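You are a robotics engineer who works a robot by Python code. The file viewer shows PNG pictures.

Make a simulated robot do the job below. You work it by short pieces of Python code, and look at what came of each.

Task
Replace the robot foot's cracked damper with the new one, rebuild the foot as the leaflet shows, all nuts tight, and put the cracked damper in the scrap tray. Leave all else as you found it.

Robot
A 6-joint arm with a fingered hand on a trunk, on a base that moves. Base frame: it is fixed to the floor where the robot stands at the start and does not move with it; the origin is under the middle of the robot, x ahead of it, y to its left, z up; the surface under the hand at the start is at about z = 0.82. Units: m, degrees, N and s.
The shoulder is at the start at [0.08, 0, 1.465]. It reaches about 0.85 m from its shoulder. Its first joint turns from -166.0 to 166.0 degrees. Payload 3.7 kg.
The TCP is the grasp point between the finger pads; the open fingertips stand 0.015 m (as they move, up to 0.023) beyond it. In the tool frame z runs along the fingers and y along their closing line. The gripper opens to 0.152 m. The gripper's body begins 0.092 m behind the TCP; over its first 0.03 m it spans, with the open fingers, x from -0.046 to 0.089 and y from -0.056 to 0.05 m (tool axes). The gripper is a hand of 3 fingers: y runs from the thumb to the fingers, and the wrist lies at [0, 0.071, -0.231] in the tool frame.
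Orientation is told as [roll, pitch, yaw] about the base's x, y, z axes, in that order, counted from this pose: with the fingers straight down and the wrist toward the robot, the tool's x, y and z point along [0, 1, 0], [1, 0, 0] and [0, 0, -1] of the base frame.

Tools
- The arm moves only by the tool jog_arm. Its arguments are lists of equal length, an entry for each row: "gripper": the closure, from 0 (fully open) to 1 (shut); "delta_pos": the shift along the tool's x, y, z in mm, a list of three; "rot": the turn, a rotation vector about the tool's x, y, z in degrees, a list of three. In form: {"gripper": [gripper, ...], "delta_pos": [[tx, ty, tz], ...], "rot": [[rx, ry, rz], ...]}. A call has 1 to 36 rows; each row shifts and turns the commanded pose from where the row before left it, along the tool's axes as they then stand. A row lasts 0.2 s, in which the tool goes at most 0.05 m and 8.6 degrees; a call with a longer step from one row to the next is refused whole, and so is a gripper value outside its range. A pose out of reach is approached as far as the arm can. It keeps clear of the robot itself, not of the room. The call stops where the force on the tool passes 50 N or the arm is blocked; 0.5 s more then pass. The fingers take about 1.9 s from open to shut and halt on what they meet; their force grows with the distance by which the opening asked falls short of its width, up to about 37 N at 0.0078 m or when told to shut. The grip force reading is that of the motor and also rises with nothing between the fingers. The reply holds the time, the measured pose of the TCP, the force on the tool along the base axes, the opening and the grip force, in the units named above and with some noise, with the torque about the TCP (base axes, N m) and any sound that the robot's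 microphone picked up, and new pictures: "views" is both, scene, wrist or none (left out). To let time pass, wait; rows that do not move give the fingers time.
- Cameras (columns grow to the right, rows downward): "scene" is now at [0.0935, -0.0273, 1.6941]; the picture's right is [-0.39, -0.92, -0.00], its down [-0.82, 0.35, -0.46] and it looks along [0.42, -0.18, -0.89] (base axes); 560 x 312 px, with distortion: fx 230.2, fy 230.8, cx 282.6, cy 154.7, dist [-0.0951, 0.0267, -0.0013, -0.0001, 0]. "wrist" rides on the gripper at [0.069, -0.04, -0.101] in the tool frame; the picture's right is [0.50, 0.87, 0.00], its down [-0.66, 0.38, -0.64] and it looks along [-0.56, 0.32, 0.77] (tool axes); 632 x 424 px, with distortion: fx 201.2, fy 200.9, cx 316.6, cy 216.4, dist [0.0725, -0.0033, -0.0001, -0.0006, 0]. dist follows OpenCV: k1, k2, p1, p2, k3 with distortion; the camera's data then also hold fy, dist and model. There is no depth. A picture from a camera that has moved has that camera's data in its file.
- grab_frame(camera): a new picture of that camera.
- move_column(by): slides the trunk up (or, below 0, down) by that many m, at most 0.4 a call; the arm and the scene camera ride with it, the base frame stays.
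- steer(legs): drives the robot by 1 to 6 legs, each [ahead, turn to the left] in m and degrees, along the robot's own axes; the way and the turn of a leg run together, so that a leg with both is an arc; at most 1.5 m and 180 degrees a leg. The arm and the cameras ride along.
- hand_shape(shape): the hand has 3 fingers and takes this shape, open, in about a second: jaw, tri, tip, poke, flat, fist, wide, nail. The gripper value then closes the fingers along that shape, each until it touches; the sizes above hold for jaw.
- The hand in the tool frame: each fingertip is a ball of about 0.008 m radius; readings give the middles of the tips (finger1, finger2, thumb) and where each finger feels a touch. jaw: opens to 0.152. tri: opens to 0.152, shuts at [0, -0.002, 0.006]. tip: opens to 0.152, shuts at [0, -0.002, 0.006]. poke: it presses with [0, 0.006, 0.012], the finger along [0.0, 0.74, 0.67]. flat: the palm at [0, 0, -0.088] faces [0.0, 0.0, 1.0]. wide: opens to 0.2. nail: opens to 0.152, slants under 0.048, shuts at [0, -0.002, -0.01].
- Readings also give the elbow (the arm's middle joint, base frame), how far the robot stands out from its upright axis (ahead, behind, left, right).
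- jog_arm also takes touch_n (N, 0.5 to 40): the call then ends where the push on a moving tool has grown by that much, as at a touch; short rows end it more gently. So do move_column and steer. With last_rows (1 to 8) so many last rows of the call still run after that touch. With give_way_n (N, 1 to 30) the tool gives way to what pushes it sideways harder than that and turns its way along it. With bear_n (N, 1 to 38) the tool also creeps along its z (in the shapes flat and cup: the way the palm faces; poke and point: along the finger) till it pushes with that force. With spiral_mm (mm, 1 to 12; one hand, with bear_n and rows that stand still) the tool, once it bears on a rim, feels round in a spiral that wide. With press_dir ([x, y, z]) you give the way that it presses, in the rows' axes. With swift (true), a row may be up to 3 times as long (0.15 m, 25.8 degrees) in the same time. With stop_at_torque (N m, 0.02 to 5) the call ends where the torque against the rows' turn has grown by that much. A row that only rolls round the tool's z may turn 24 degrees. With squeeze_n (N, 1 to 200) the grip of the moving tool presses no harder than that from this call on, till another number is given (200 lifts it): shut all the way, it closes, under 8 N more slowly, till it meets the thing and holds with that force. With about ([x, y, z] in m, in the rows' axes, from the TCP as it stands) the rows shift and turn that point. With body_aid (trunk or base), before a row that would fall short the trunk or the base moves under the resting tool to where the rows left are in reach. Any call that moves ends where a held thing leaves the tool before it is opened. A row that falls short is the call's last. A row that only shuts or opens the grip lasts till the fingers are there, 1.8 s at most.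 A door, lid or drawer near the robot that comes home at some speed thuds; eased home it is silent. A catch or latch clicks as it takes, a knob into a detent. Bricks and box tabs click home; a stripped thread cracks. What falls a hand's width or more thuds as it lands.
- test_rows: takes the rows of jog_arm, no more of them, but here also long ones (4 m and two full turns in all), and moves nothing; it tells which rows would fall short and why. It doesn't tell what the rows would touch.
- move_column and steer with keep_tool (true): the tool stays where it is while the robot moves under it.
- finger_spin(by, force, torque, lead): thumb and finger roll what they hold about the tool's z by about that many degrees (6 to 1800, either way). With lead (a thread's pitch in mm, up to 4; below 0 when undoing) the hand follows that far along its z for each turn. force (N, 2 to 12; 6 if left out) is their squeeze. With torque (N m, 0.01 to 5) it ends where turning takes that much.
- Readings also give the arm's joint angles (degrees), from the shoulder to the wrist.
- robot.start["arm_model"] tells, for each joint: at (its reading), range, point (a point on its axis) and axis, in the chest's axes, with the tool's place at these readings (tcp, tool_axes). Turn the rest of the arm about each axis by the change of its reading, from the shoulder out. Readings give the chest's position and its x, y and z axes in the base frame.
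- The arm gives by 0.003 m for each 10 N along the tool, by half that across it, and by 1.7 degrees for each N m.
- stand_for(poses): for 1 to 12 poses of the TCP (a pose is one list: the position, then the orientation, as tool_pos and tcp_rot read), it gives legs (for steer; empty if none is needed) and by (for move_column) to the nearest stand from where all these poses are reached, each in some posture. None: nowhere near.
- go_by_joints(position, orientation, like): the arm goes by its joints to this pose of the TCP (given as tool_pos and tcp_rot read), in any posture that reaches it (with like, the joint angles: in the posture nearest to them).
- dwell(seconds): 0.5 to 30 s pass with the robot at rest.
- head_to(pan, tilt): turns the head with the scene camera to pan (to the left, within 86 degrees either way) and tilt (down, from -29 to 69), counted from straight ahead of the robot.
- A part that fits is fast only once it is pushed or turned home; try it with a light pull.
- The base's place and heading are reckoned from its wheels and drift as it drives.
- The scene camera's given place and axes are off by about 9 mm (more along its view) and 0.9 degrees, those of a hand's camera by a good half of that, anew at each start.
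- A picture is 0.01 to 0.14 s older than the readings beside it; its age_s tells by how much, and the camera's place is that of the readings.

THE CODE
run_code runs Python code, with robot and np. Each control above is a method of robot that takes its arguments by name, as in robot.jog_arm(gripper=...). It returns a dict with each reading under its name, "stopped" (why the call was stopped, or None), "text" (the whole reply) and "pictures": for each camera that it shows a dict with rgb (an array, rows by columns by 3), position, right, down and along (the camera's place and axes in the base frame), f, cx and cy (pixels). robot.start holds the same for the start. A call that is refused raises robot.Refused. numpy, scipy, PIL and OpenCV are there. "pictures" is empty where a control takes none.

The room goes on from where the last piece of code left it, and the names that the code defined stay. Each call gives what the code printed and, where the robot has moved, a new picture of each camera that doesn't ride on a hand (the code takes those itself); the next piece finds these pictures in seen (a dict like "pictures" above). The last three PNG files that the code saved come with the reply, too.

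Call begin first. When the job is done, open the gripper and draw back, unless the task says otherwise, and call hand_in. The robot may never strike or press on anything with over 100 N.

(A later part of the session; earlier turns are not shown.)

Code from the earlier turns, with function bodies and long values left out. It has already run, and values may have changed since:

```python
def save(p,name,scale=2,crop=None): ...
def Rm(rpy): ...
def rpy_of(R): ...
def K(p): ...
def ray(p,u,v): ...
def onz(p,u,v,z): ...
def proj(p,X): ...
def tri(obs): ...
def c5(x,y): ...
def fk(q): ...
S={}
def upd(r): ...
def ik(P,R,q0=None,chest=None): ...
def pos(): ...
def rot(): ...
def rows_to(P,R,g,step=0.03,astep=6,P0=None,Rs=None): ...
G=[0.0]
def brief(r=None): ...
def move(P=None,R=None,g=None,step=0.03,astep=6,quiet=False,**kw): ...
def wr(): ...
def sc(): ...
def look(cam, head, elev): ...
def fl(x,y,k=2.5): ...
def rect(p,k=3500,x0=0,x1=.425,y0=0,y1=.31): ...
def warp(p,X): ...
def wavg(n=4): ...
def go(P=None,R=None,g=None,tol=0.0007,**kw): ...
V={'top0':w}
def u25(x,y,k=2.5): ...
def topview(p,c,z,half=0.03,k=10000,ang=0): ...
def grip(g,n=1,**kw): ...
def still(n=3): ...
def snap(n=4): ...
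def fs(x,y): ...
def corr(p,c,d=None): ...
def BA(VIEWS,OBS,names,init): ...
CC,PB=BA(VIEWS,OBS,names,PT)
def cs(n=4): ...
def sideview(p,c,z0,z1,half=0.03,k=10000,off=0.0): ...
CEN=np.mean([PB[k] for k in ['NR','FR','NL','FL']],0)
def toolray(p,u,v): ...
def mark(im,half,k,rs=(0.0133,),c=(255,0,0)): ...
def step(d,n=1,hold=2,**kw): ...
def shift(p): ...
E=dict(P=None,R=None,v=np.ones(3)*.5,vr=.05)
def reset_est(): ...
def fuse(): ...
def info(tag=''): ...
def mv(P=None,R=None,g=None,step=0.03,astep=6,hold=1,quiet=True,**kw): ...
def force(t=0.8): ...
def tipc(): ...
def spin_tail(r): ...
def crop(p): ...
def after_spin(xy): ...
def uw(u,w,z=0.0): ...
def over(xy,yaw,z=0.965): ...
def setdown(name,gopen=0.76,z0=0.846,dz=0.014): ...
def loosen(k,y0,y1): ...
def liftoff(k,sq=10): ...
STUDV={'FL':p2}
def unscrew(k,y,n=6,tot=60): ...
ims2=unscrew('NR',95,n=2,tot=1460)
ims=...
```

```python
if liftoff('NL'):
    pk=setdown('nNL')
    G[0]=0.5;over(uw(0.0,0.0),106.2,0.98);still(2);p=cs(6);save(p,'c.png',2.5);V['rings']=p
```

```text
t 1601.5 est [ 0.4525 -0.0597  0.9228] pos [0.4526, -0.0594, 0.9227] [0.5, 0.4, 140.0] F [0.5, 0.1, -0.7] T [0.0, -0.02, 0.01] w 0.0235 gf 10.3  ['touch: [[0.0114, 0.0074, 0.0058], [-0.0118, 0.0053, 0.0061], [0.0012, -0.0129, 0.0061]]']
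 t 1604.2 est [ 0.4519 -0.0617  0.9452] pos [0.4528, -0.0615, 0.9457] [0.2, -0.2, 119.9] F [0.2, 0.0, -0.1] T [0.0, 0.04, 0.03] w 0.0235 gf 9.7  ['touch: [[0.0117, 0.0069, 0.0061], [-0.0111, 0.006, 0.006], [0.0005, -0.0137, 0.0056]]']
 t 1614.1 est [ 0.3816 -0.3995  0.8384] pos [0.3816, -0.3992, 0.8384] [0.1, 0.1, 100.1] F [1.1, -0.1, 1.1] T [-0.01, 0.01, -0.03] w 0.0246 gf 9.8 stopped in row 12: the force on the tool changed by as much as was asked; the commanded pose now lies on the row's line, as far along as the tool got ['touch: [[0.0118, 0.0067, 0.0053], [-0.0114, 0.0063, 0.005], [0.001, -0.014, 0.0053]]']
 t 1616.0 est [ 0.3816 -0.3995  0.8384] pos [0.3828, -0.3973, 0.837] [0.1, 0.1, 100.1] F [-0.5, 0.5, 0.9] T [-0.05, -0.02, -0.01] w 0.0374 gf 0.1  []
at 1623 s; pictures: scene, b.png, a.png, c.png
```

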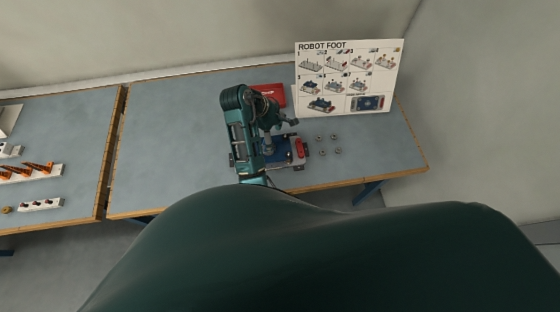

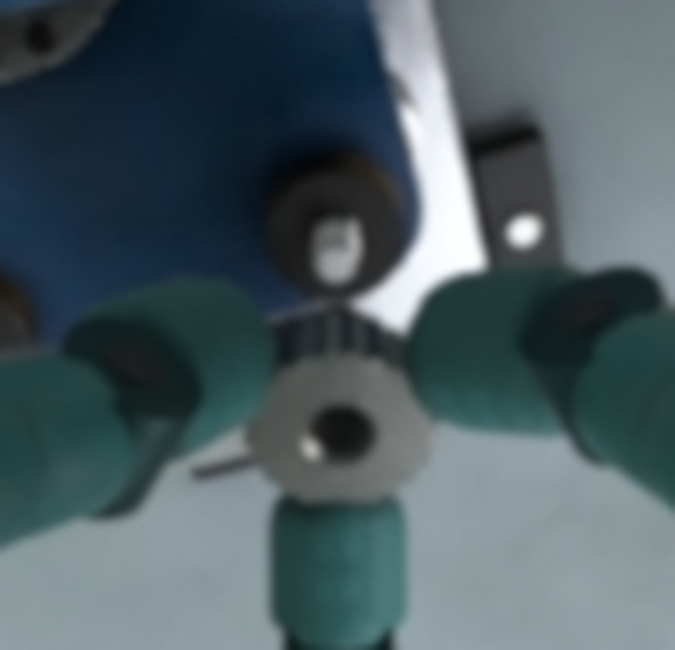

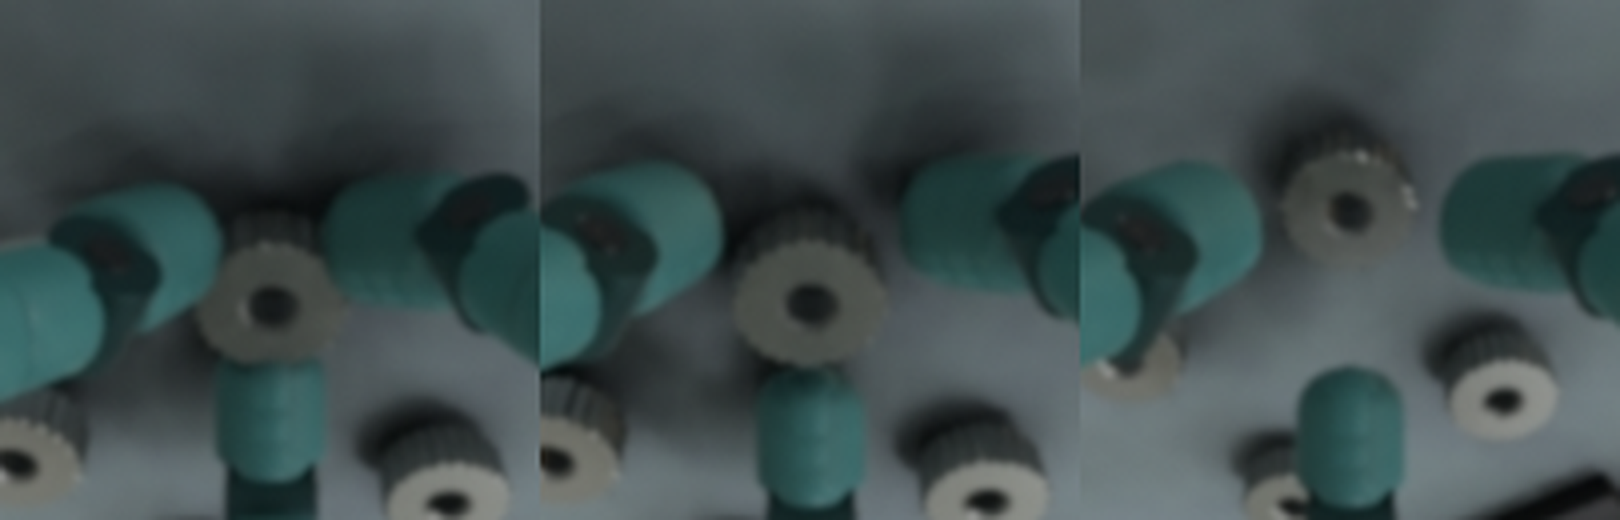

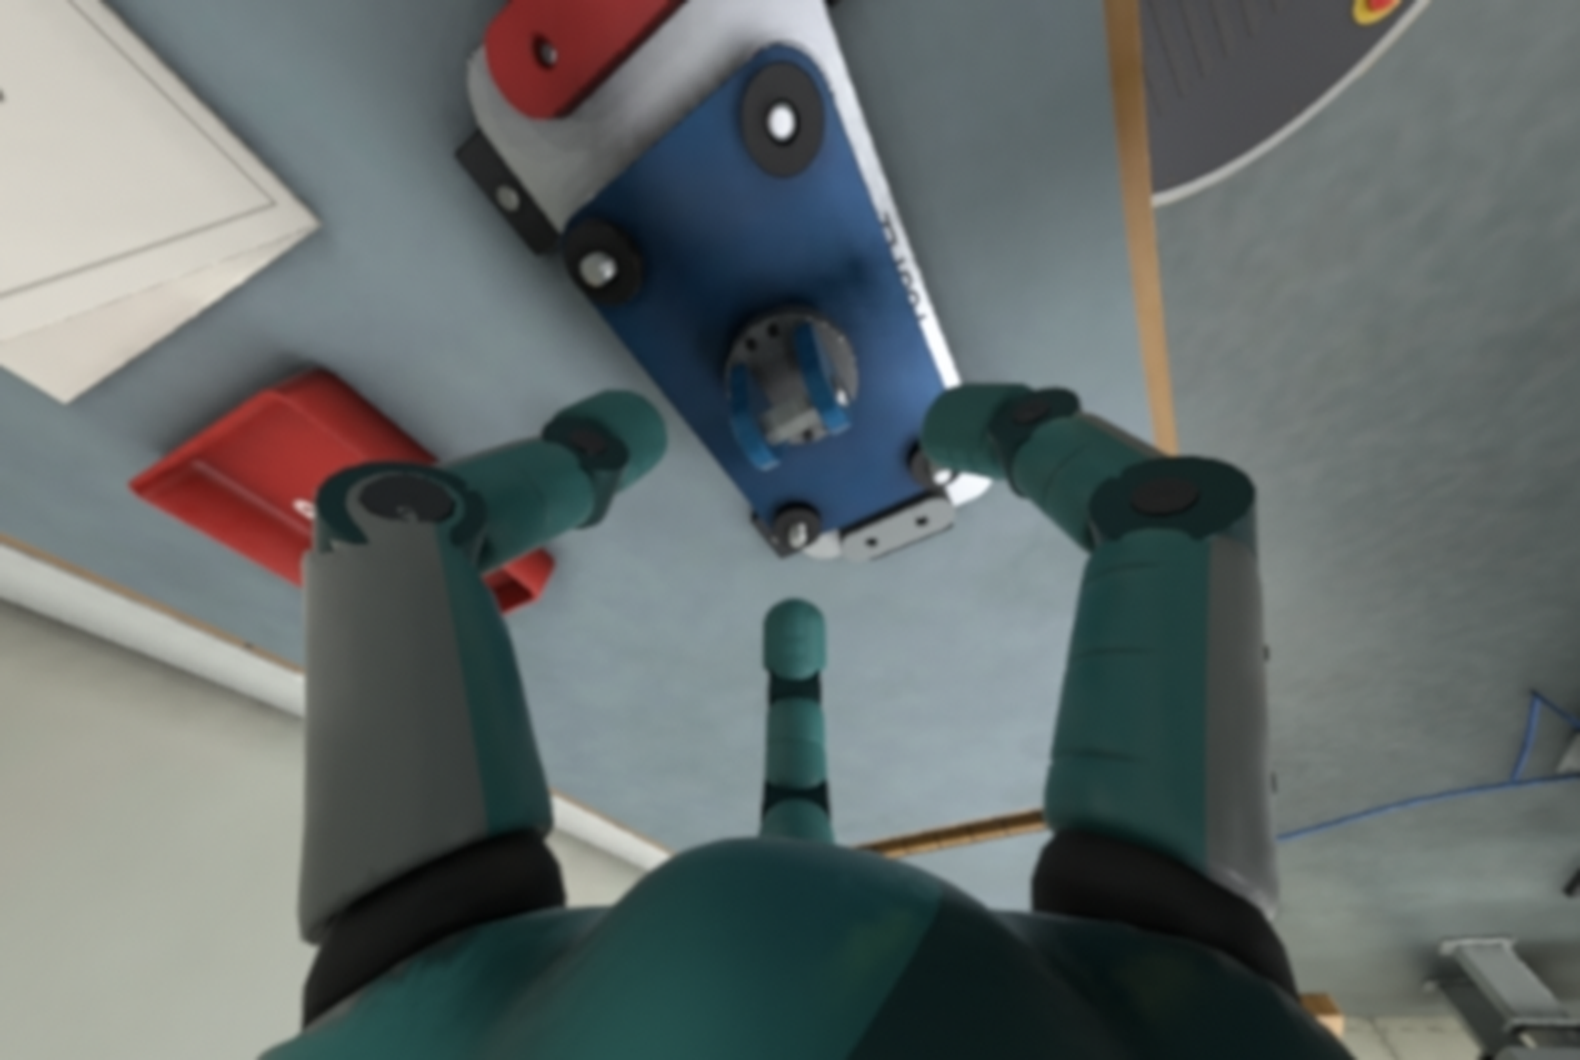

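```python
def pick_ring(k,y):
    xy=PB[k][:2];G[0]=0.77
    over(xy,y);mv([*xy,0.915],y,step=0.02);mv([*xy,0.896],y,step=0.005,hold=2)
    mv([*xy,0.885],y,step=0.001,touch_n=2)
    a=cs()
    grip(1.0,1,squeeze_n=6);grip(1.0,3);info();print(tipc());b=cs()
    mv(E['P']+[0,0,0.006],step=0.0015,quiet=False);c=cs()
    return [x['rgb'][130:260,250:385] for x in(a,b,c)]
ims=pick_ring('FL',110)
save(np.hstack(ims),'a.png',4)
```

```text
t 1629.2 est [ 0.5253 -0.0796  0.8887] pos [0.5252, -0.0793, 0.8887] [-0.1, 0.0, 109.8] F [-0.8, 0.4, -0.6] T [-0.03, 0.03, 0.01] w 0.0354 gf 0.2 stopped in row 8: the force on the tool changed by as much as was asked; the commanded pose now lies on the row's line, as far along as the tool got ['touch: [[0.0211, 0.0116, 0.0161], -, -]']
 t 1630.6 est [ 0.5253 -0.0796  0.8887] pos [0.5249, -0.0794, 0.8882] [-0.1, 0.0, 109.8] F [0.9, -0.3, -0.8] T [-0.02, -0.02, -0.03] w 0.0237 gf 5.8  ['touch: [[0.011, 0.0077, 0.0047], [-0.0123, 0.0055, 0.0074], [0.0012, -0.0133, 0.0062]]']
(array([1.6861, 0.4219]), np.float64(18.947621748037747), np.float64(6.033333333333332))
 t 1632.3 est [ 0.5255 -0.0794  0.8948] pos [0.5263, -0.0785, 0.8948] [-0.1, 0.0, 109.8] F [-0.3, -1.5, -0.2] T [-0.01, -0.02, 0.0] w 0.0237 gf 5.7  ['touch: [[0.0106, 0.0065, 0.0062], [-0.0108, 0.0047, 0.0063], [0.0012, -0.0135, 0.006]]']
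at 1632 s; pictures: scene, a.png
```

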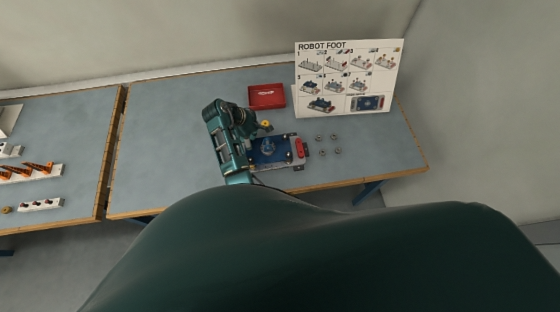

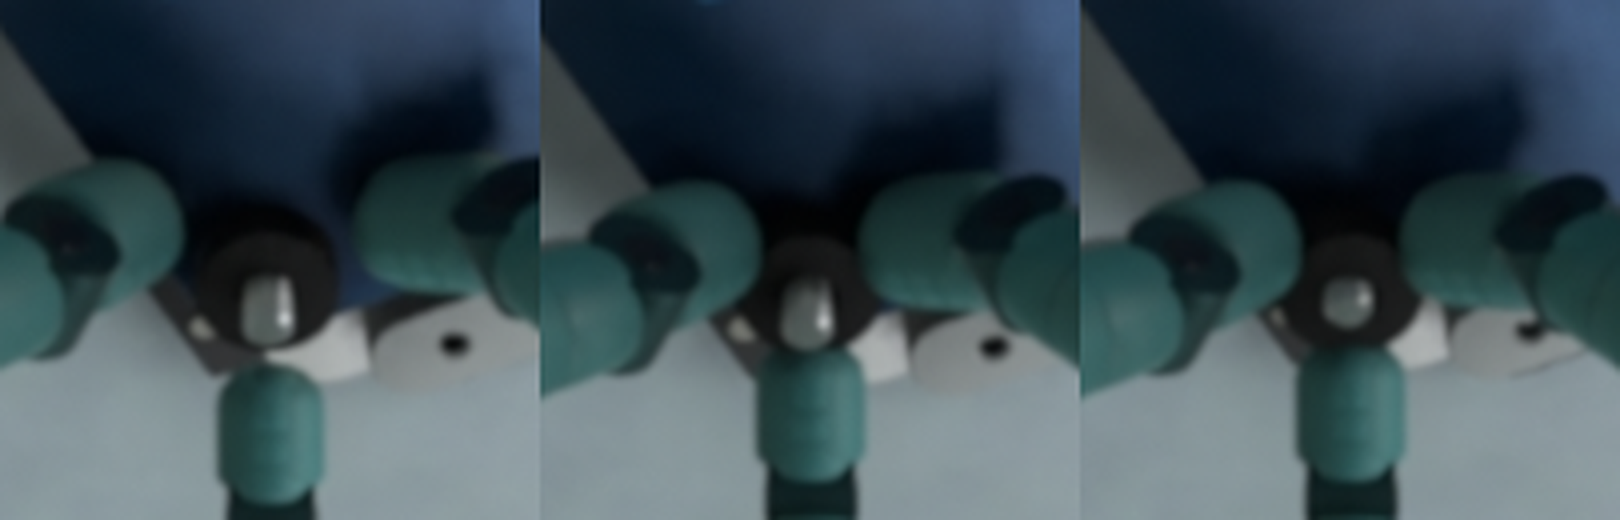

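```python
def ring_out(k):
    mv(E['P']+[0,0,0.016],step=0.002,touch_n=4)
    if S['stopped']: raise Exception('snag')
    mv(E['P']+[0,0,0.025],step=0.006);p=cs(6);info();STUDV['r'+k]=p
    save(p['rgb'][120:250,250:385],'b.png',5)
    return S['grasp_force']>3 and 0.018<S['width']<0.03
if ring_out('FL'): pk=setdown('rFL')
```

```text
t 1636.5 est [ 0.5258 -0.079   0.9368] pos [0.5259, -0.0779, 0.937] [-0.1, 0.0, 109.8] F [0.5, -0.3, -0.3] T [-0.02, -0.01, -0.01] w 0.0228 gf 6.0  ['touch: [[0.0108, 0.0071, 0.0065], [-0.0107, 0.0062, 0.0061], [0.0009, -0.0131, 0.0057]]']
 t 1647.2 est [0.4511 0.155  0.8356] pos [0.45, 0.1575, 0.8356] [0.1, 0.1, 135.4] F [-0.6, -0.4, 2.1] T [-0.02, -0.02, -0.01] w 0.0228 gf 6.8 stopped in row 15: the force on the tool changed by as much as was asked; the commanded pose now lies on the row's line, as far along as the tool got ['touch: [[0.0106, 0.0067, 0.006], [-0.0114, 0.0061, 0.0058], [0.0008, -0.0145, 0.007]]']
 t 1649.5 est [0.4511 0.155  0.8356] pos [0.4517, 0.1572, 0.8343] [0.1, 0.1, 135.4] F [1.3, -0.4, 1.0] T [-0.03, -0.03, -0.01] w 0.0363 gf 0.0  ['touch: [-, [-0.0211, 0.0139, 0.0162], -]']
at 1651 s; pictures: scene, b.png, a.png
```

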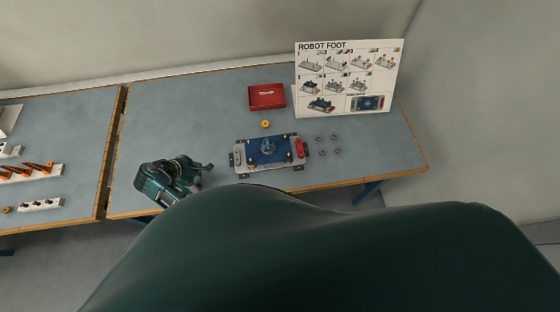

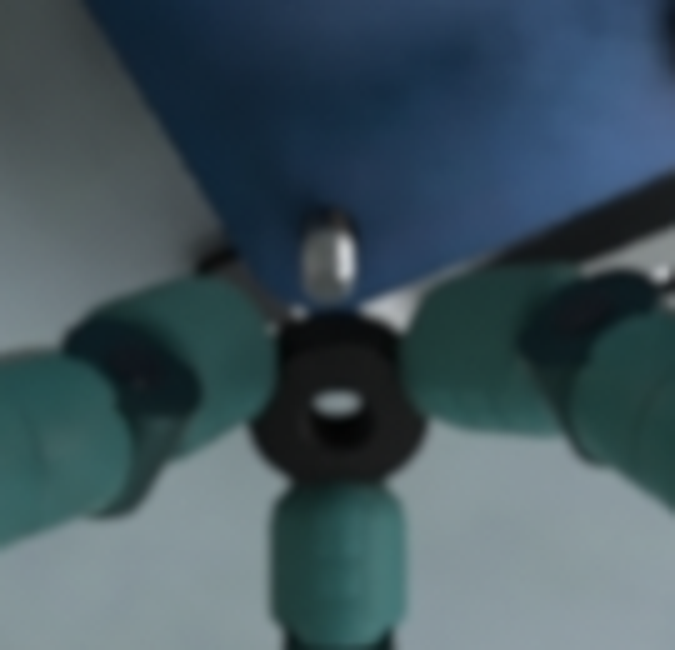

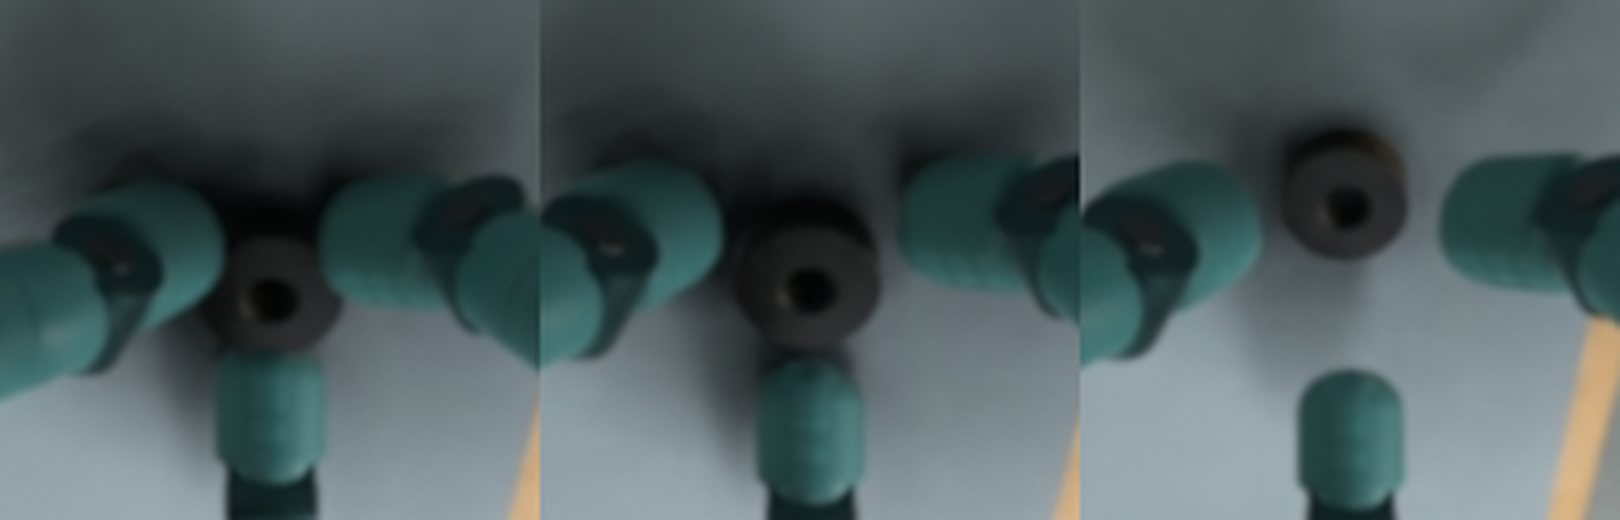

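```python
res=[]
for k,y in [('NL',138),('FR',105),('NR',78)]:
    ims=pick_ring(k,y)
    if not(S['grasp_force']>3 and 0.018<S['width']<0.03): break
    if not ring_out(k): break
    pk=setdown('r'+k)
    res.append(np.hstack([ims[2],STUDV['r'+k]['rgb'][130:260,250:385],pk['rgb'][130:260,250:385]]))
save(np.vstack(res),'a.png',3)
```

```text
t 1660.3 est [ 0.4518 -0.0618  0.8901] pos [0.4514, -0.0615, 0.8901] [0.1, 0.2, 137.9] F [0.2, 0.7, 2.8] T [-0.08, -0.05, 0.01] w 0.0345 gf 0.0 stopped in row 11: the force on the tool changed by as much as was asked; the commanded pose now lies on the row's line, as far along as the tool got ['touch: [-, -, [0.0003, -0.0276, 0.0161]]']
 t 1662.2 est [ 0.4518 -0.0618  0.8901] pos [0.4518, -0.0611, 0.8897] [0.1, 0.1, 137.9] F [2.3, -0.7, 1.7] T [-0.05, -0.03, 0.0] w 0.0231 gf 5.1  ['touch: [[0.0122, 0.0063, 0.006], [-0.011, 0.0077, 0.0064], [-0.0008, -0.0147, 0.0078]]']
(array([0.2166, 1.0779]), np.float64(18.878757414201477), np.float64(5.966666666666666))
 t 1663.9 est [ 0.4518 -0.0618  0.8961] pos [0.4523, -0.0606, 0.8925] [0.1, 0.0, 137.9] F [3.4, -2.4, -1.4] T [0.02, -0.01, 0.0] w 0.0229 gf 6.2  ['touch: [[0.0116, 0.0054, 0.006], [-0.011, 0.0073, 0.0056], [0.0005, -0.013, 0.0063]]']
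 t 1668.1 est [ 0.4515 -0.0614  0.9364] pos [0.4518, -0.0607, 0.9361] [0.1, 0.0, 137.9] F [0.6, 0.2, -1.1] T [-0.02, -0.04, 0.0] w 0.0229 gf 5.9  ['touch: [[0.012, 0.0071, 0.0063], [-0.0101, 0.0078, 0.0062], [-0.0002, -0.0116, 0.0059]]']
 t 1677.8 est [0.4345 0.0871 0.8357] pos [0.4342, 0.0887, 0.8357] [0.1, 0.2, 130.0] F [0.3, 0.5, 0.7] T [0.01, 0.01, 0.03] w 0.0228 gf 5.8 stopped in row 14: the force on the tool changed by as much as was asked; the commanded pose now lies on the row's line, as far along as the tool got ['touch: [[0.0129, 0.0072, 0.0061], [-0.0109, 0.0075, 0.006], [0.0005, -0.0138, 0.0078]]']
 t 1680.2 est [0.4345 0.0871 0.8357] pos [0.4343, 0.0886, 0.8358] [0.1, 0.2, 130.0] F [-0.4, -0.1, 1.3] T [-0.02, 0.02, -0.03] w 0.0367 gf 0.0  ['touch: [[0.02, 0.0141, 0.0153], [-0.0205, 0.0135, 0.0164], -]']
est reset [-0.3652  4.1937 -4.3   ]
est reset [ 0.6348 -4.0063  3.7   ]
 t 1691.5 est [ 0.4922 -0.2168  0.8912] pos [0.4929, -0.2163, 0.8913] [0.2, 0.2, 105.1] F [0.1, 0.3, 0.2] T [0.03, -0.01, 0.03] w 0.0345 gf 0.0 stopped in row 11: the force on the tool changed by as much as was asked; the commanded pose now lies on the row's line, as far along as the tool got []
 t 1693.4 est [ 0.4922 -0.2168  0.8912] pos [0.4928, -0.2163, 0.8912] [0.2, 0.2, 105.1] F [0.4, -0.2, -0.1] T [0.02, -0.02, 0.0] w 0.0215 gf 5.9  ['touch: [[0.0105, 0.006, 0.0058], [-0.0106, 0.0075, 0.0055], [-0.0008, -0.0134, 0.006]]']
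(array([0.1882, 0.2975]), np.float64(19.60138739395429), np.float64(6.000000000000001))
 t 1694.8 est [ 0.4924 -0.2169  0.8967] pos [0.4926, -0.217, 0.8963] [0.2, 0.2, 105.1] F [0.1, -0.4, -0.1] T [-0.01, 0.0, -0.01] w 0.0215 gf 5.3  ['touch: [[0.0106, 0.0064, 0.0063], [-0.0109, 0.0062, 0.0059], [-0.0005, -0.0129, 0.0051]]']
 t 1698.5 est [ 0.4919 -0.2166  0.9381] pos [0.4916, -0.2165, 0.9385] [0.2, 0.2, 105.1] F [0.1, -0.1, -0.2] T [0.0, -0.02, -0.03] w 0.0214 gf 6.0  ['touch: [[0.0111, 0.0057, 0.0056], [-0.0103, 0.0065, 0.0066], [0.0, -0.013, 0.0061]]']
 t 1708.2 est [ 0.3188 -0.3839  0.8359] pos [0.3188, -0.3834, 0.8359] [-0.4, 0.2, 94.8] F [0.5, 0.1, 0.7] T [-0.02, 0.02, 0.02] w 0.0229 gf 6.0 stopped in row 12: the force on the tool changed by as much as was asked; the commanded pose now lies on the row's line, as far along as the tool got ['touch: [[0.0115, 0.0057, 0.0068], [-0.0117, 0.0074, 0.0066], [-0.0002, -0.0134, 0.0069]]']
 t 1709.9 est [ 0.3188 -0.3839  0.8359] pos [0.3188, -0.3833, 0.8358] [-0.4, 0.2, 94.8] F [0.1, -0.2, 0.3] T [-0.01, 0.01, 0.01] w 0.0371 gf 0.0  []
 t 1721.0 est [ 0.4182 -0.1969  0.8896] pos [0.4192, -0.1963, 0.8896] [-0.3, -0.2, 78.0] F [0.0, 0.3, 1.3] T [-0.02, -0.03, 0.01] w 0.0339 gf 0.0 stopped in row 11: the force on the tool changed by as much as was asked; the commanded pose now lies on the row's line, as far along as the tool got ['touch: [-, [-0.021, 0.0115, 0.0161], -]']
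 t 1723.0 est [ 0.4182 -0.1969  0.8896] pos [0.4192, -0.1961, 0.8892] [-0.2, -0.2, 78.0] F [0.4, 0.0, 0.5] T [0.01, 0.0, 0.0] w 0.024 gf 6.3  ['touch: [[0.0111, 0.0077, 0.005], [-0.0112, 0.0059, 0.0058], [0.0009, -0.0142, 0.0064]]']
(array([ 0.2262, -0.7763]), np.float64(19.630792094237965), np.float64(5.6000000000000005))
 t 1724.7 est [ 0.4184 -0.1969  0.8954] pos [0.4192, -0.1969, 0.8951] [-0.3, -0.1, 78.0] F [0.1, -1.6, 0.0] T [-0.02, -0.01, 0.0] w 0.0243 gf 5.7  ['touch: [[0.0111, 0.007, 0.005], [-0.0116, 0.0053, 0.0068], [0.0008, -0.014, 0.0061]]']
 t 1728.9 est [ 0.4187 -0.197   0.9362] pos [0.4189, -0.1972, 0.936] [-0.2, -0.2, 78.0] F [0.2, 0.1, 0.5] T [0.02, 0.03, -0.01] w 0.0236 gf 6.3  ['touch: [[0.0111, 0.0063, 0.0057], [-0.0107, 0.0051, 0.006], [0.0, -0.0137, 0.0061]]']
 t 1739.1 est [ 0.3343 -0.3208  0.8351] pos [0.334, -0.3216, 0.8351] [0.0, 0.0, 94.8] F [0.0, 1.0, 0.1] T [-0.02, -0.02, 0.01] w 0.0246 gf 6.0 stopped in row 16: the force on the tool changed by as much as was asked; the commanded pose now lies on the row's line, as far along as the tool got ['touch: [[0.0108, 0.0065, 0.0056], [-0.0104, 0.0048, 0.0052], [0.0007, -0.0144, 0.0073]]']
 t 1741.0 est [ 0.3343 -0.3208  0.8351] pos [0.3344, -0.3217, 0.8352] [0.0, 0.0, 94.8] F [0.6, -1.0, 0.8] T [0.01, -0.01, 0.01] w 0.0386 gf 0.1  ['touch: [[0.0223, 0.0119, 0.0151], -, -]']
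at 1743 s; pictures: scene, b.png, a.png
```

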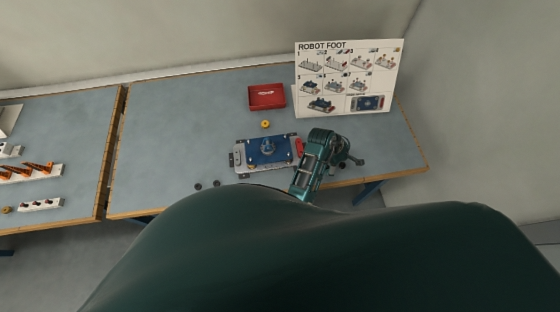

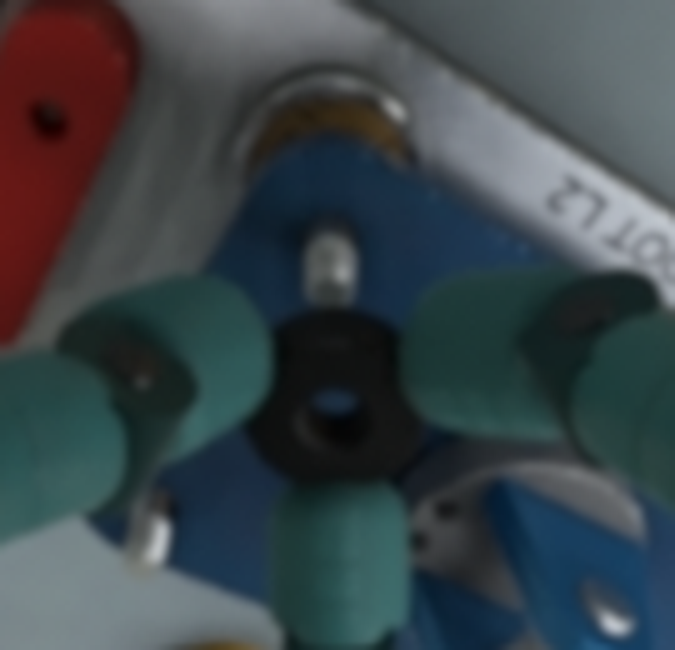

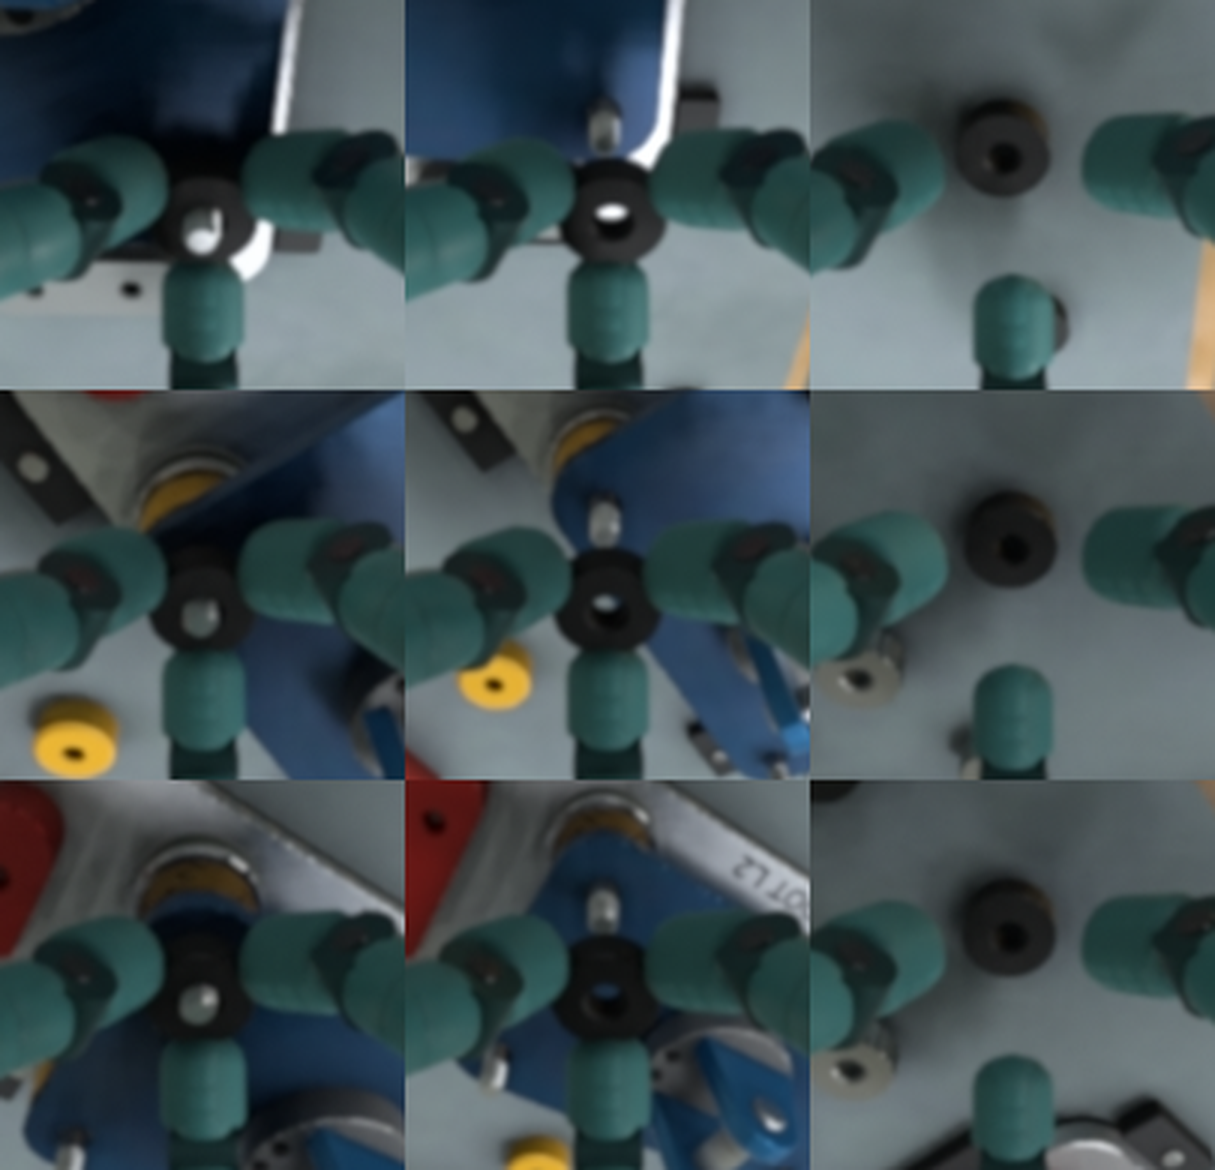

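```python
_mv=mv
def mv(P=None,R=None,g=None,step=0.03,astep=6,hold=None,quiet=True,**kw):
    if hold is None:
        L=0 if P is None else np.linalg.norm(np.array(P,float)-E['P'])
        hold=3 if (min(L,step)>0.01 or R is not None) else 2
    return _mv(P,R,g,step,astep,hold,quiet,**kw)
YP=106.2
for u,w_ in [(0.03,0.27),(0.02,0.27),(0.01,0.27)]:
    print(u,w_,[ik(uw(u,w_,z),Rm([0,0,YP]),[-10,20,0,70,-30,-80,-100]) for z in (.84,.945)])
G[0]=0.55
over(CEN,YP,0.97);still(2);p=cs(6)
save(np.hstack([mark(topview(p,CEN,0.887,0.04,9000,ang=-13.8),0.04,9000,(0.027,))]),'a.png',1)
save(mark(topview(p,CEN,0.874,0.11,5000,ang=-13.8),0.11,5000,(0.027,)),'b.png',1)
```

```text
0.03 0.27 [(array([-21.6,  42.7,   0. ,  31.8, -40.3, -81.5, -75.9]), 0.0), (array([ -21.6,   37.8,    0. ,   64.7,  -41. , -102.9,  -94.1]), 0.0)]
0.02 0.27 [(array([-22.2,  39.3,   0. ,  38.6, -39.9, -84.6, -77.6]), 0.0), (array([ -22.2,   36.1,    0. ,   67.9,  -41.3, -104.5,  -94.6]), 0.0)]
0.01 0.27 [(array([-22.9,  36.6,   0. ,  44. , -39.7, -87. , -78.8]), 0.0), (array([ -22.9,   34.5,    0. ,   70.9,  -41.6, -106. ,  -95. ]), 0.0)]
at 1748 s; pictures: scene, a.png, b.png
```

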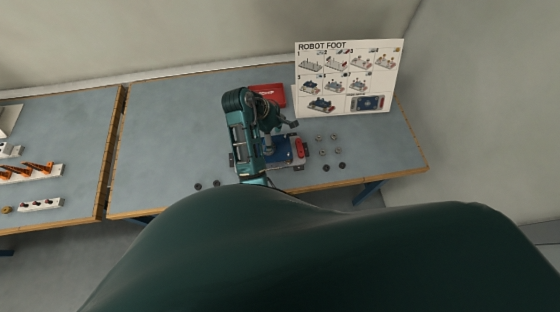

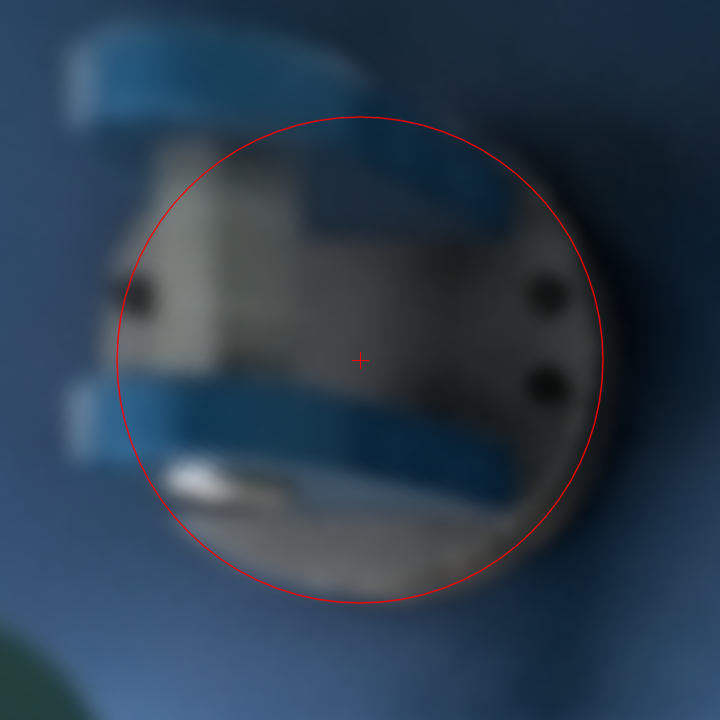

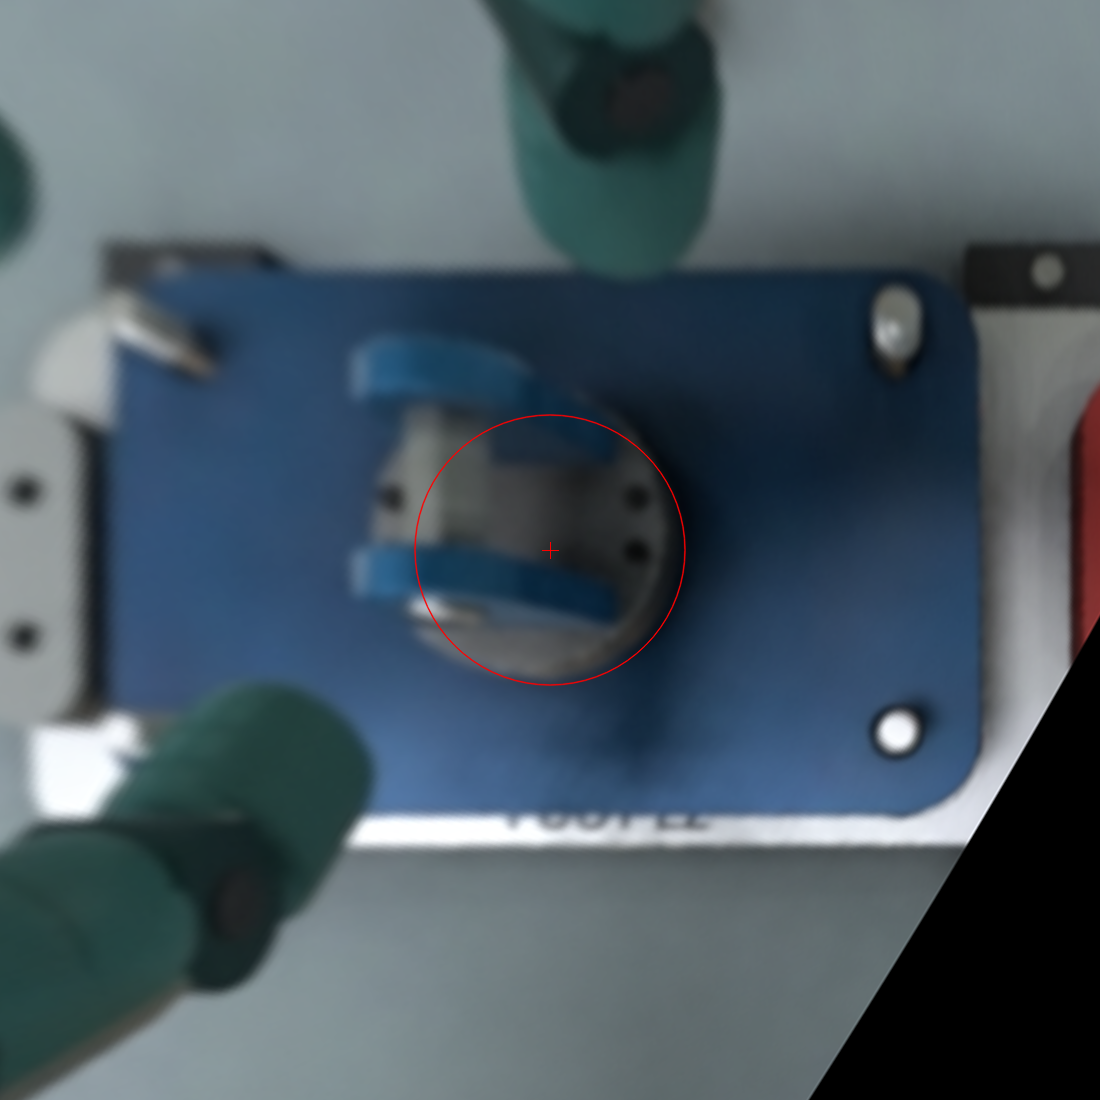

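```python
grip(0.52)
mv([*CEN[:2],0.945],YP);mv([*CEN[:2],0.897],YP,step=0.005,touch_n=4)
if not S['stopped']:
    mv([*CEN[:2],0.885],YP,step=0.001,touch_n=2)
    mv(E['P']+[0,0,0.001]);pa=cs(6);F0=force(1.0);print(F0,S['text'].split('mean force')[1][:30])
    grip(1.0,1,squeeze_n=8);grip(1.0,2);info();print(tipc())
    grip(1.0,4,squeeze_n=30);info();print(tipc())
    PLREF=cs(8);PLREF_E=(E['P'].copy(),E['R'].copy())
    E['load']=4
    mv(E['P']+[0,0,0.005],step=0.001,touch_n=12,quiet=False);force(1.0);print(S['text'].split('mean force')[1][:30],S['ft_torque'])
    pb=cs(6)
    save(PLREF,'a.png',2.2,(100,0,560,330));save(pb,'b.png',2.2,(100,0,560,330))
```

```text
t 1755.1 est [ 0.4718 -0.1384  0.888 ] pos [0.4722, -0.1393, 0.888] [-0.1, -0.2, 105.8] F [0.5, -0.3, 0.8] T [0.02, -0.01, 0.01] w 0.0724 gf 0.1 stopped in row 10: the force on the tool changed by as much as was asked; the commanded pose now lies on the row's line, as far along as the tool got ['touch: [[0.0406, 0.0214, 0.0164], -, -]']
(array([-0.3, -0.9, -0.1]), array([ 0.01, -0.02, -0.03])) : [0.14, -0.2, 0.15]
ft_torque
 t 1758.8 est [ 0.4721 -0.1388  0.89  ] pos [0.4735, -0.1403, 0.8908] [-0.1, -0.2, 105.8] F [-0.5, -0.8, 0.2] T [0.02, 0.06, 0.03] w 0.0494 gf 7.6  ['touch: [[0.0243, 0.0144, 0.0065], [-0.023, 0.014, 0.0072], [-0.0001, -0.0248, 0.0055]]']
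(array([0.7902, 1.6661]), np.float64(32.475714572169714), np.float64(5.933333333333333))
 t 1760.1 est [ 0.4721 -0.1388  0.89  ] pos [0.4734, -0.1401, 0.8909] [-0.1, -0.3, 105.9] F [-1.1, -1.1, -0.6] T [0.05, -0.03, 0.1] w 0.049 gf 30.6  ['touch: [[0.0243, 0.0148, 0.0066], [-0.0231, 0.0143, 0.006], [0.0004, -0.025, 0.0055]]']
(array([-0.1986,  1.542 ]), np.float64(31.645973158588568), np.float64(5.766666666666667))
 t 1762.2 est [ 0.4722 -0.1391  0.8951] pos [0.4726, -0.1405, 0.8951] [0.0, 0.0, 106.1] F [0.9, -2.0, -5.8] T [0.0, -0.03, 0.04] w 0.049 gf 30.1  ['touch: [[0.0243, 0.0151, 0.0061], [-0.023, 0.0142, 0.0063], [0.0001, -0.0251, 0.005]]']
: [0.17, -2.95, -5.93]
ft_torq [-0.05, -0.02, 0.05]
at 1763 s; pictures: scene, a.png, b.png
```

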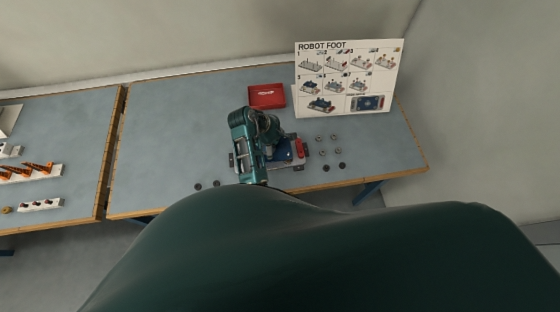

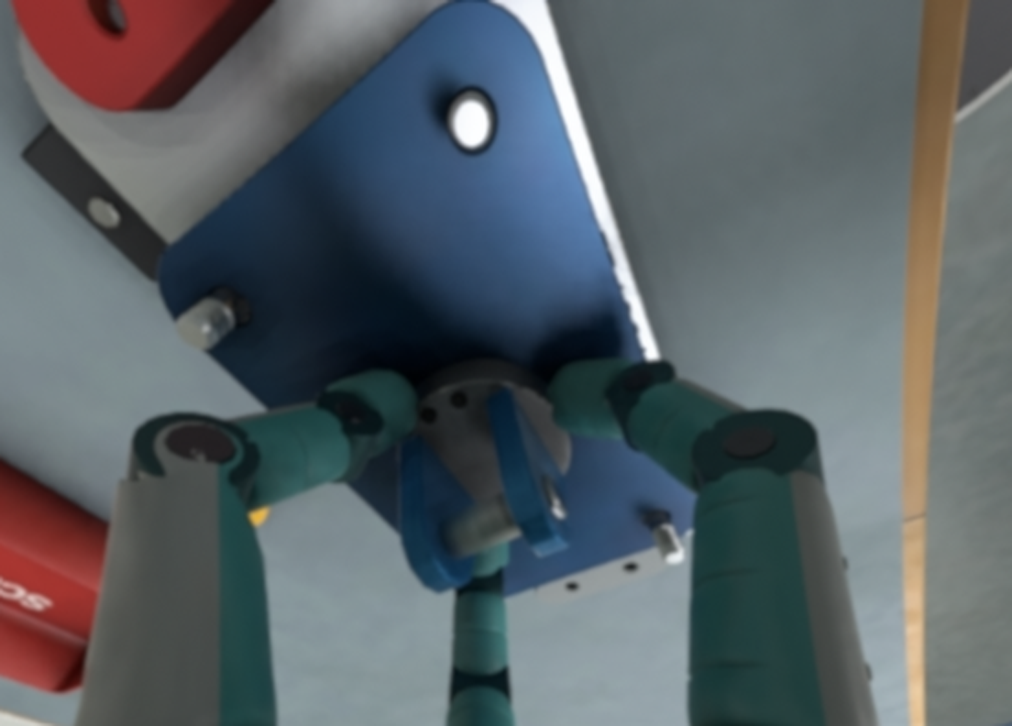

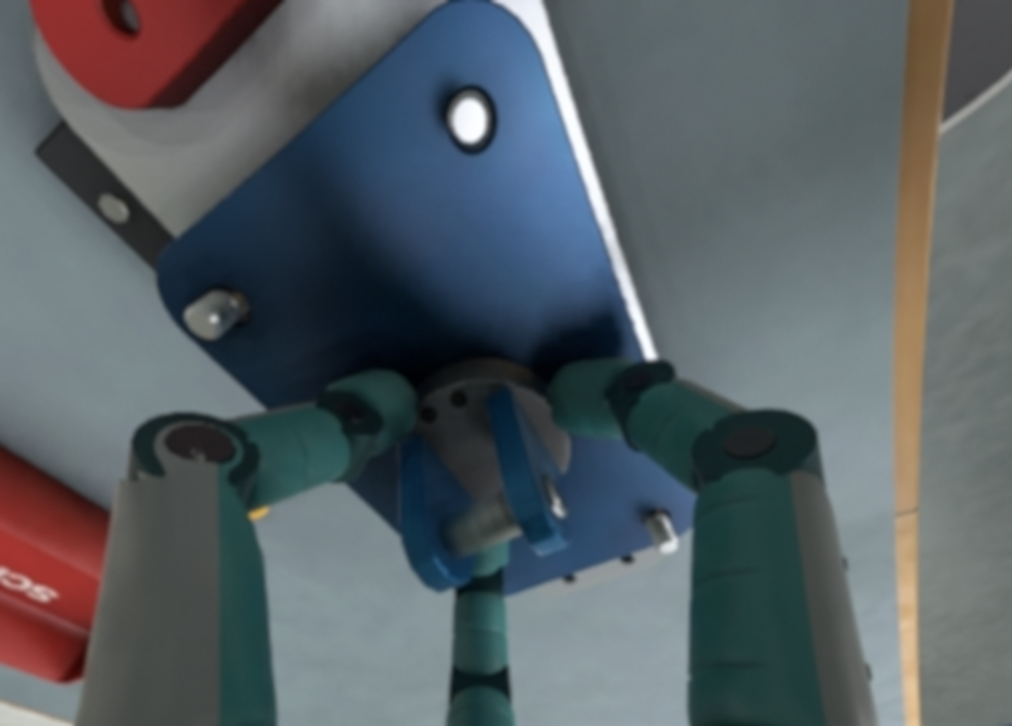

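```python
def mf(t=1.0):
    upd(robot.dwell(seconds=t));return np.array(eval(S['text'].split('mean force: ')[1].split('\n')[0]))
E['load']=-10
mv(E['P']+[0,-0.0005,0]);print(mf())
PLUP=[]
for i in range(7):
    mv(E['P']+[0,0,0.005],step=0.001,touch_n=10)
    if S['stopped']: break
    f=mf(0.8);p=cs(6);p['E']=E['P'].copy();PLUP.append(p);print(E['P'],S['tool_pos'],S['tcp_rot'],f,S['ft_torque'],S['width'])
save(PLUP[-1],'a.png',2.2,(100,0,560,330));save(PLUP[3],'b.png',2.2,(100,0,560,330))
```

```text
[ 0.99 -1.29 -5.39]
[ 0.4722 -0.1396  0.9001] [0.4736, -0.1408, 0.9002] [0.0, 0.0, 106.0] [ 0.22 -0.22 -5.19] [0.0, 0.02, -0.04] 0.0489
[ 0.4722 -0.1396  0.9051] [0.4727, -0.1402, 0.9045] [0.0, 0.2, 106.2] [ 0.65 -2.71 -5.66] [-0.13, -0.01, 0.04] 0.0488
[ 0.4722 -0.1396  0.9101] [0.474, -0.1392, 0.9086] [0.0, 0.1, 106.2] [ 0.57 -0.96 -5.11] [-0.03, -0.02, 0.09] 0.0489
[ 0.4722 -0.1396  0.9151] [0.4713, -0.14, 0.914] [0.0, 0.1, 106.2] [ 1.27  0.19 -5.88] [0.02, -0.03, 0.04] 0.0488
[ 0.4722 -0.1396  0.9201] [0.4717, -0.139, 0.9216] [-0.1, 0.1, 106.0] [ 0.19  0.29 -5.27] [0.03, 0.01, -0.03] 0.0491
[ 0.4722 -0.1396  0.9251] [0.4723, -0.139, 0.9266] [-0.1, 0.1, 106.0] [-0.4  -0.01 -5.57] [-0.03, 0.03, 0.0] 0.0487
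[ 0.4722 -0.1396  0.9301] [0.4708, -0.1384, 0.929] [-0.1, 0.1, 106.0] [-0.1   0.22 -5.37] [-0.06, 0.01, 0.01] 0.0487
at 1786 s; pictures: scene, a.png, b.png
```

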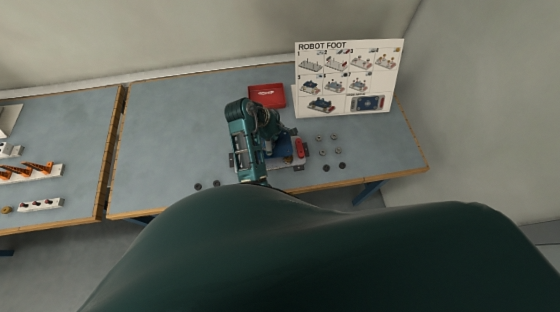

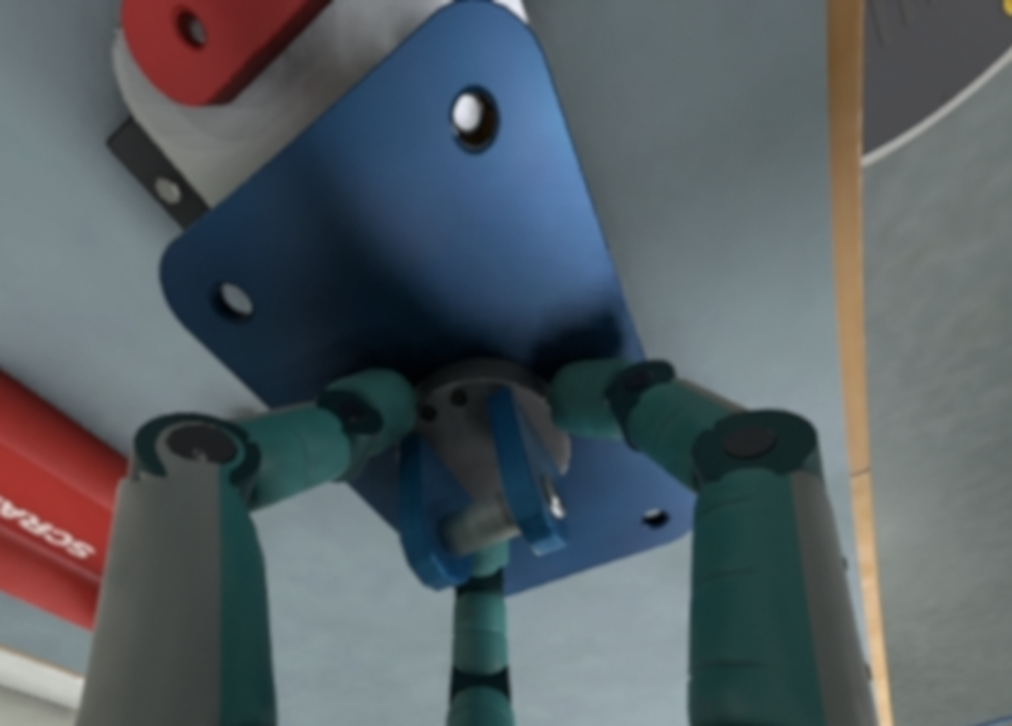

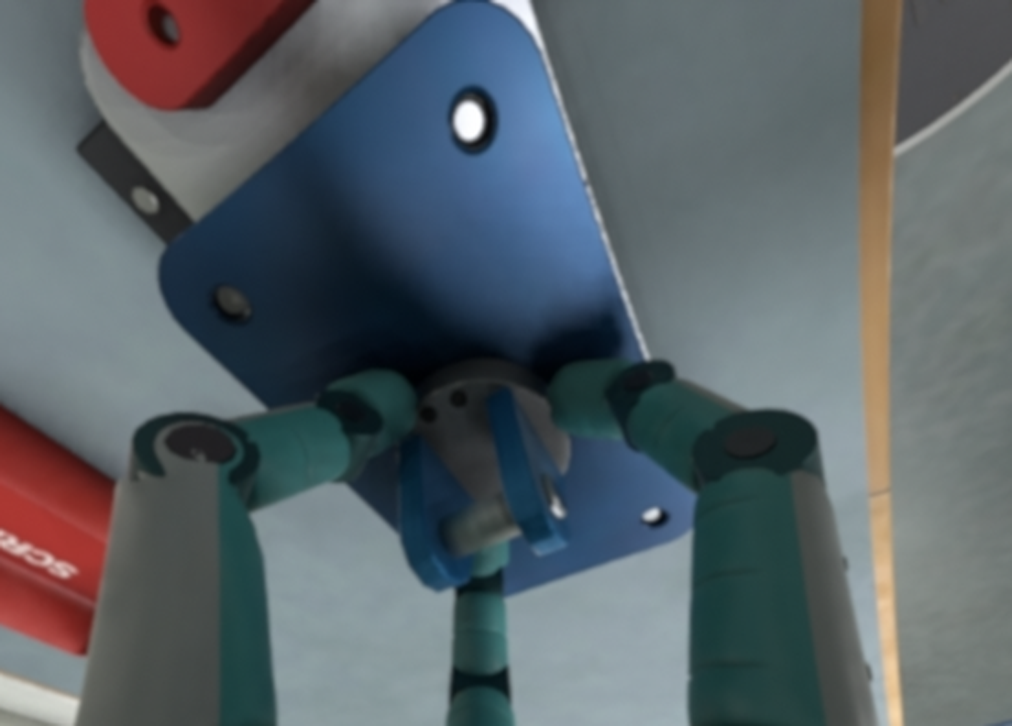

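```python
E['load']=4
PLP=uw(0.015,0.27)
mv([*E['P'][:2],0.945],step=0.005)
mv([*PLP[:2],0.945],step=0.012);p=cs();info()
mv([*PLP[:2],0.86],step=0.008);mv([*PLP[:2],0.848],step=0.003);print(mf())
mv([*PLP[:2],0.834],step=0.001,touch_n=4);print(mf())
pl_down=cs(6);PLP_E=(E['P'].copy(),E['R'].copy())
save(pl_down,'a.png',2.2,(100,0,560,330));save(p,'b.png',2)
```

```text
t 1792.8 est [0.5513 0.1201 0.9447] pos [0.552, 0.12, 0.9443] [-0.1, 0.1, 106.0] F [0.2, -0.3, -5.0] T [-0.03, 0.0, 0.02] w 0.0488 gf 30.5  ['touch: [[0.0237, 0.0148, 0.0041], [-0.0226, 0.0141, 0.0051], [0.0, -0.0241, 0.0044]]']
[ 0.11 -0.05 -5.33]
 t 1800.8 est [0.5508 0.1201 0.8443] pos [0.5526, 0.1207, 0.8443] [-0.1, 0.1, 106.0] F [0.5, 0.1, -4.7] T [-0.02, -0.01, 0.03] w 0.0488 gf 30.3 stopped in row 7: the force on the tool changed by as much as was asked; the commanded pose now lies on the row's line, as far along as the tool got ['touch: [[0.0241, 0.0147, 0.004], [-0.0235, 0.0147, 0.0046], [0.0001, -0.0248, 0.0051]]']
[ 0.02  0.35 -4.99]
at 1802 s; pictures: scene, a.png, b.png
```

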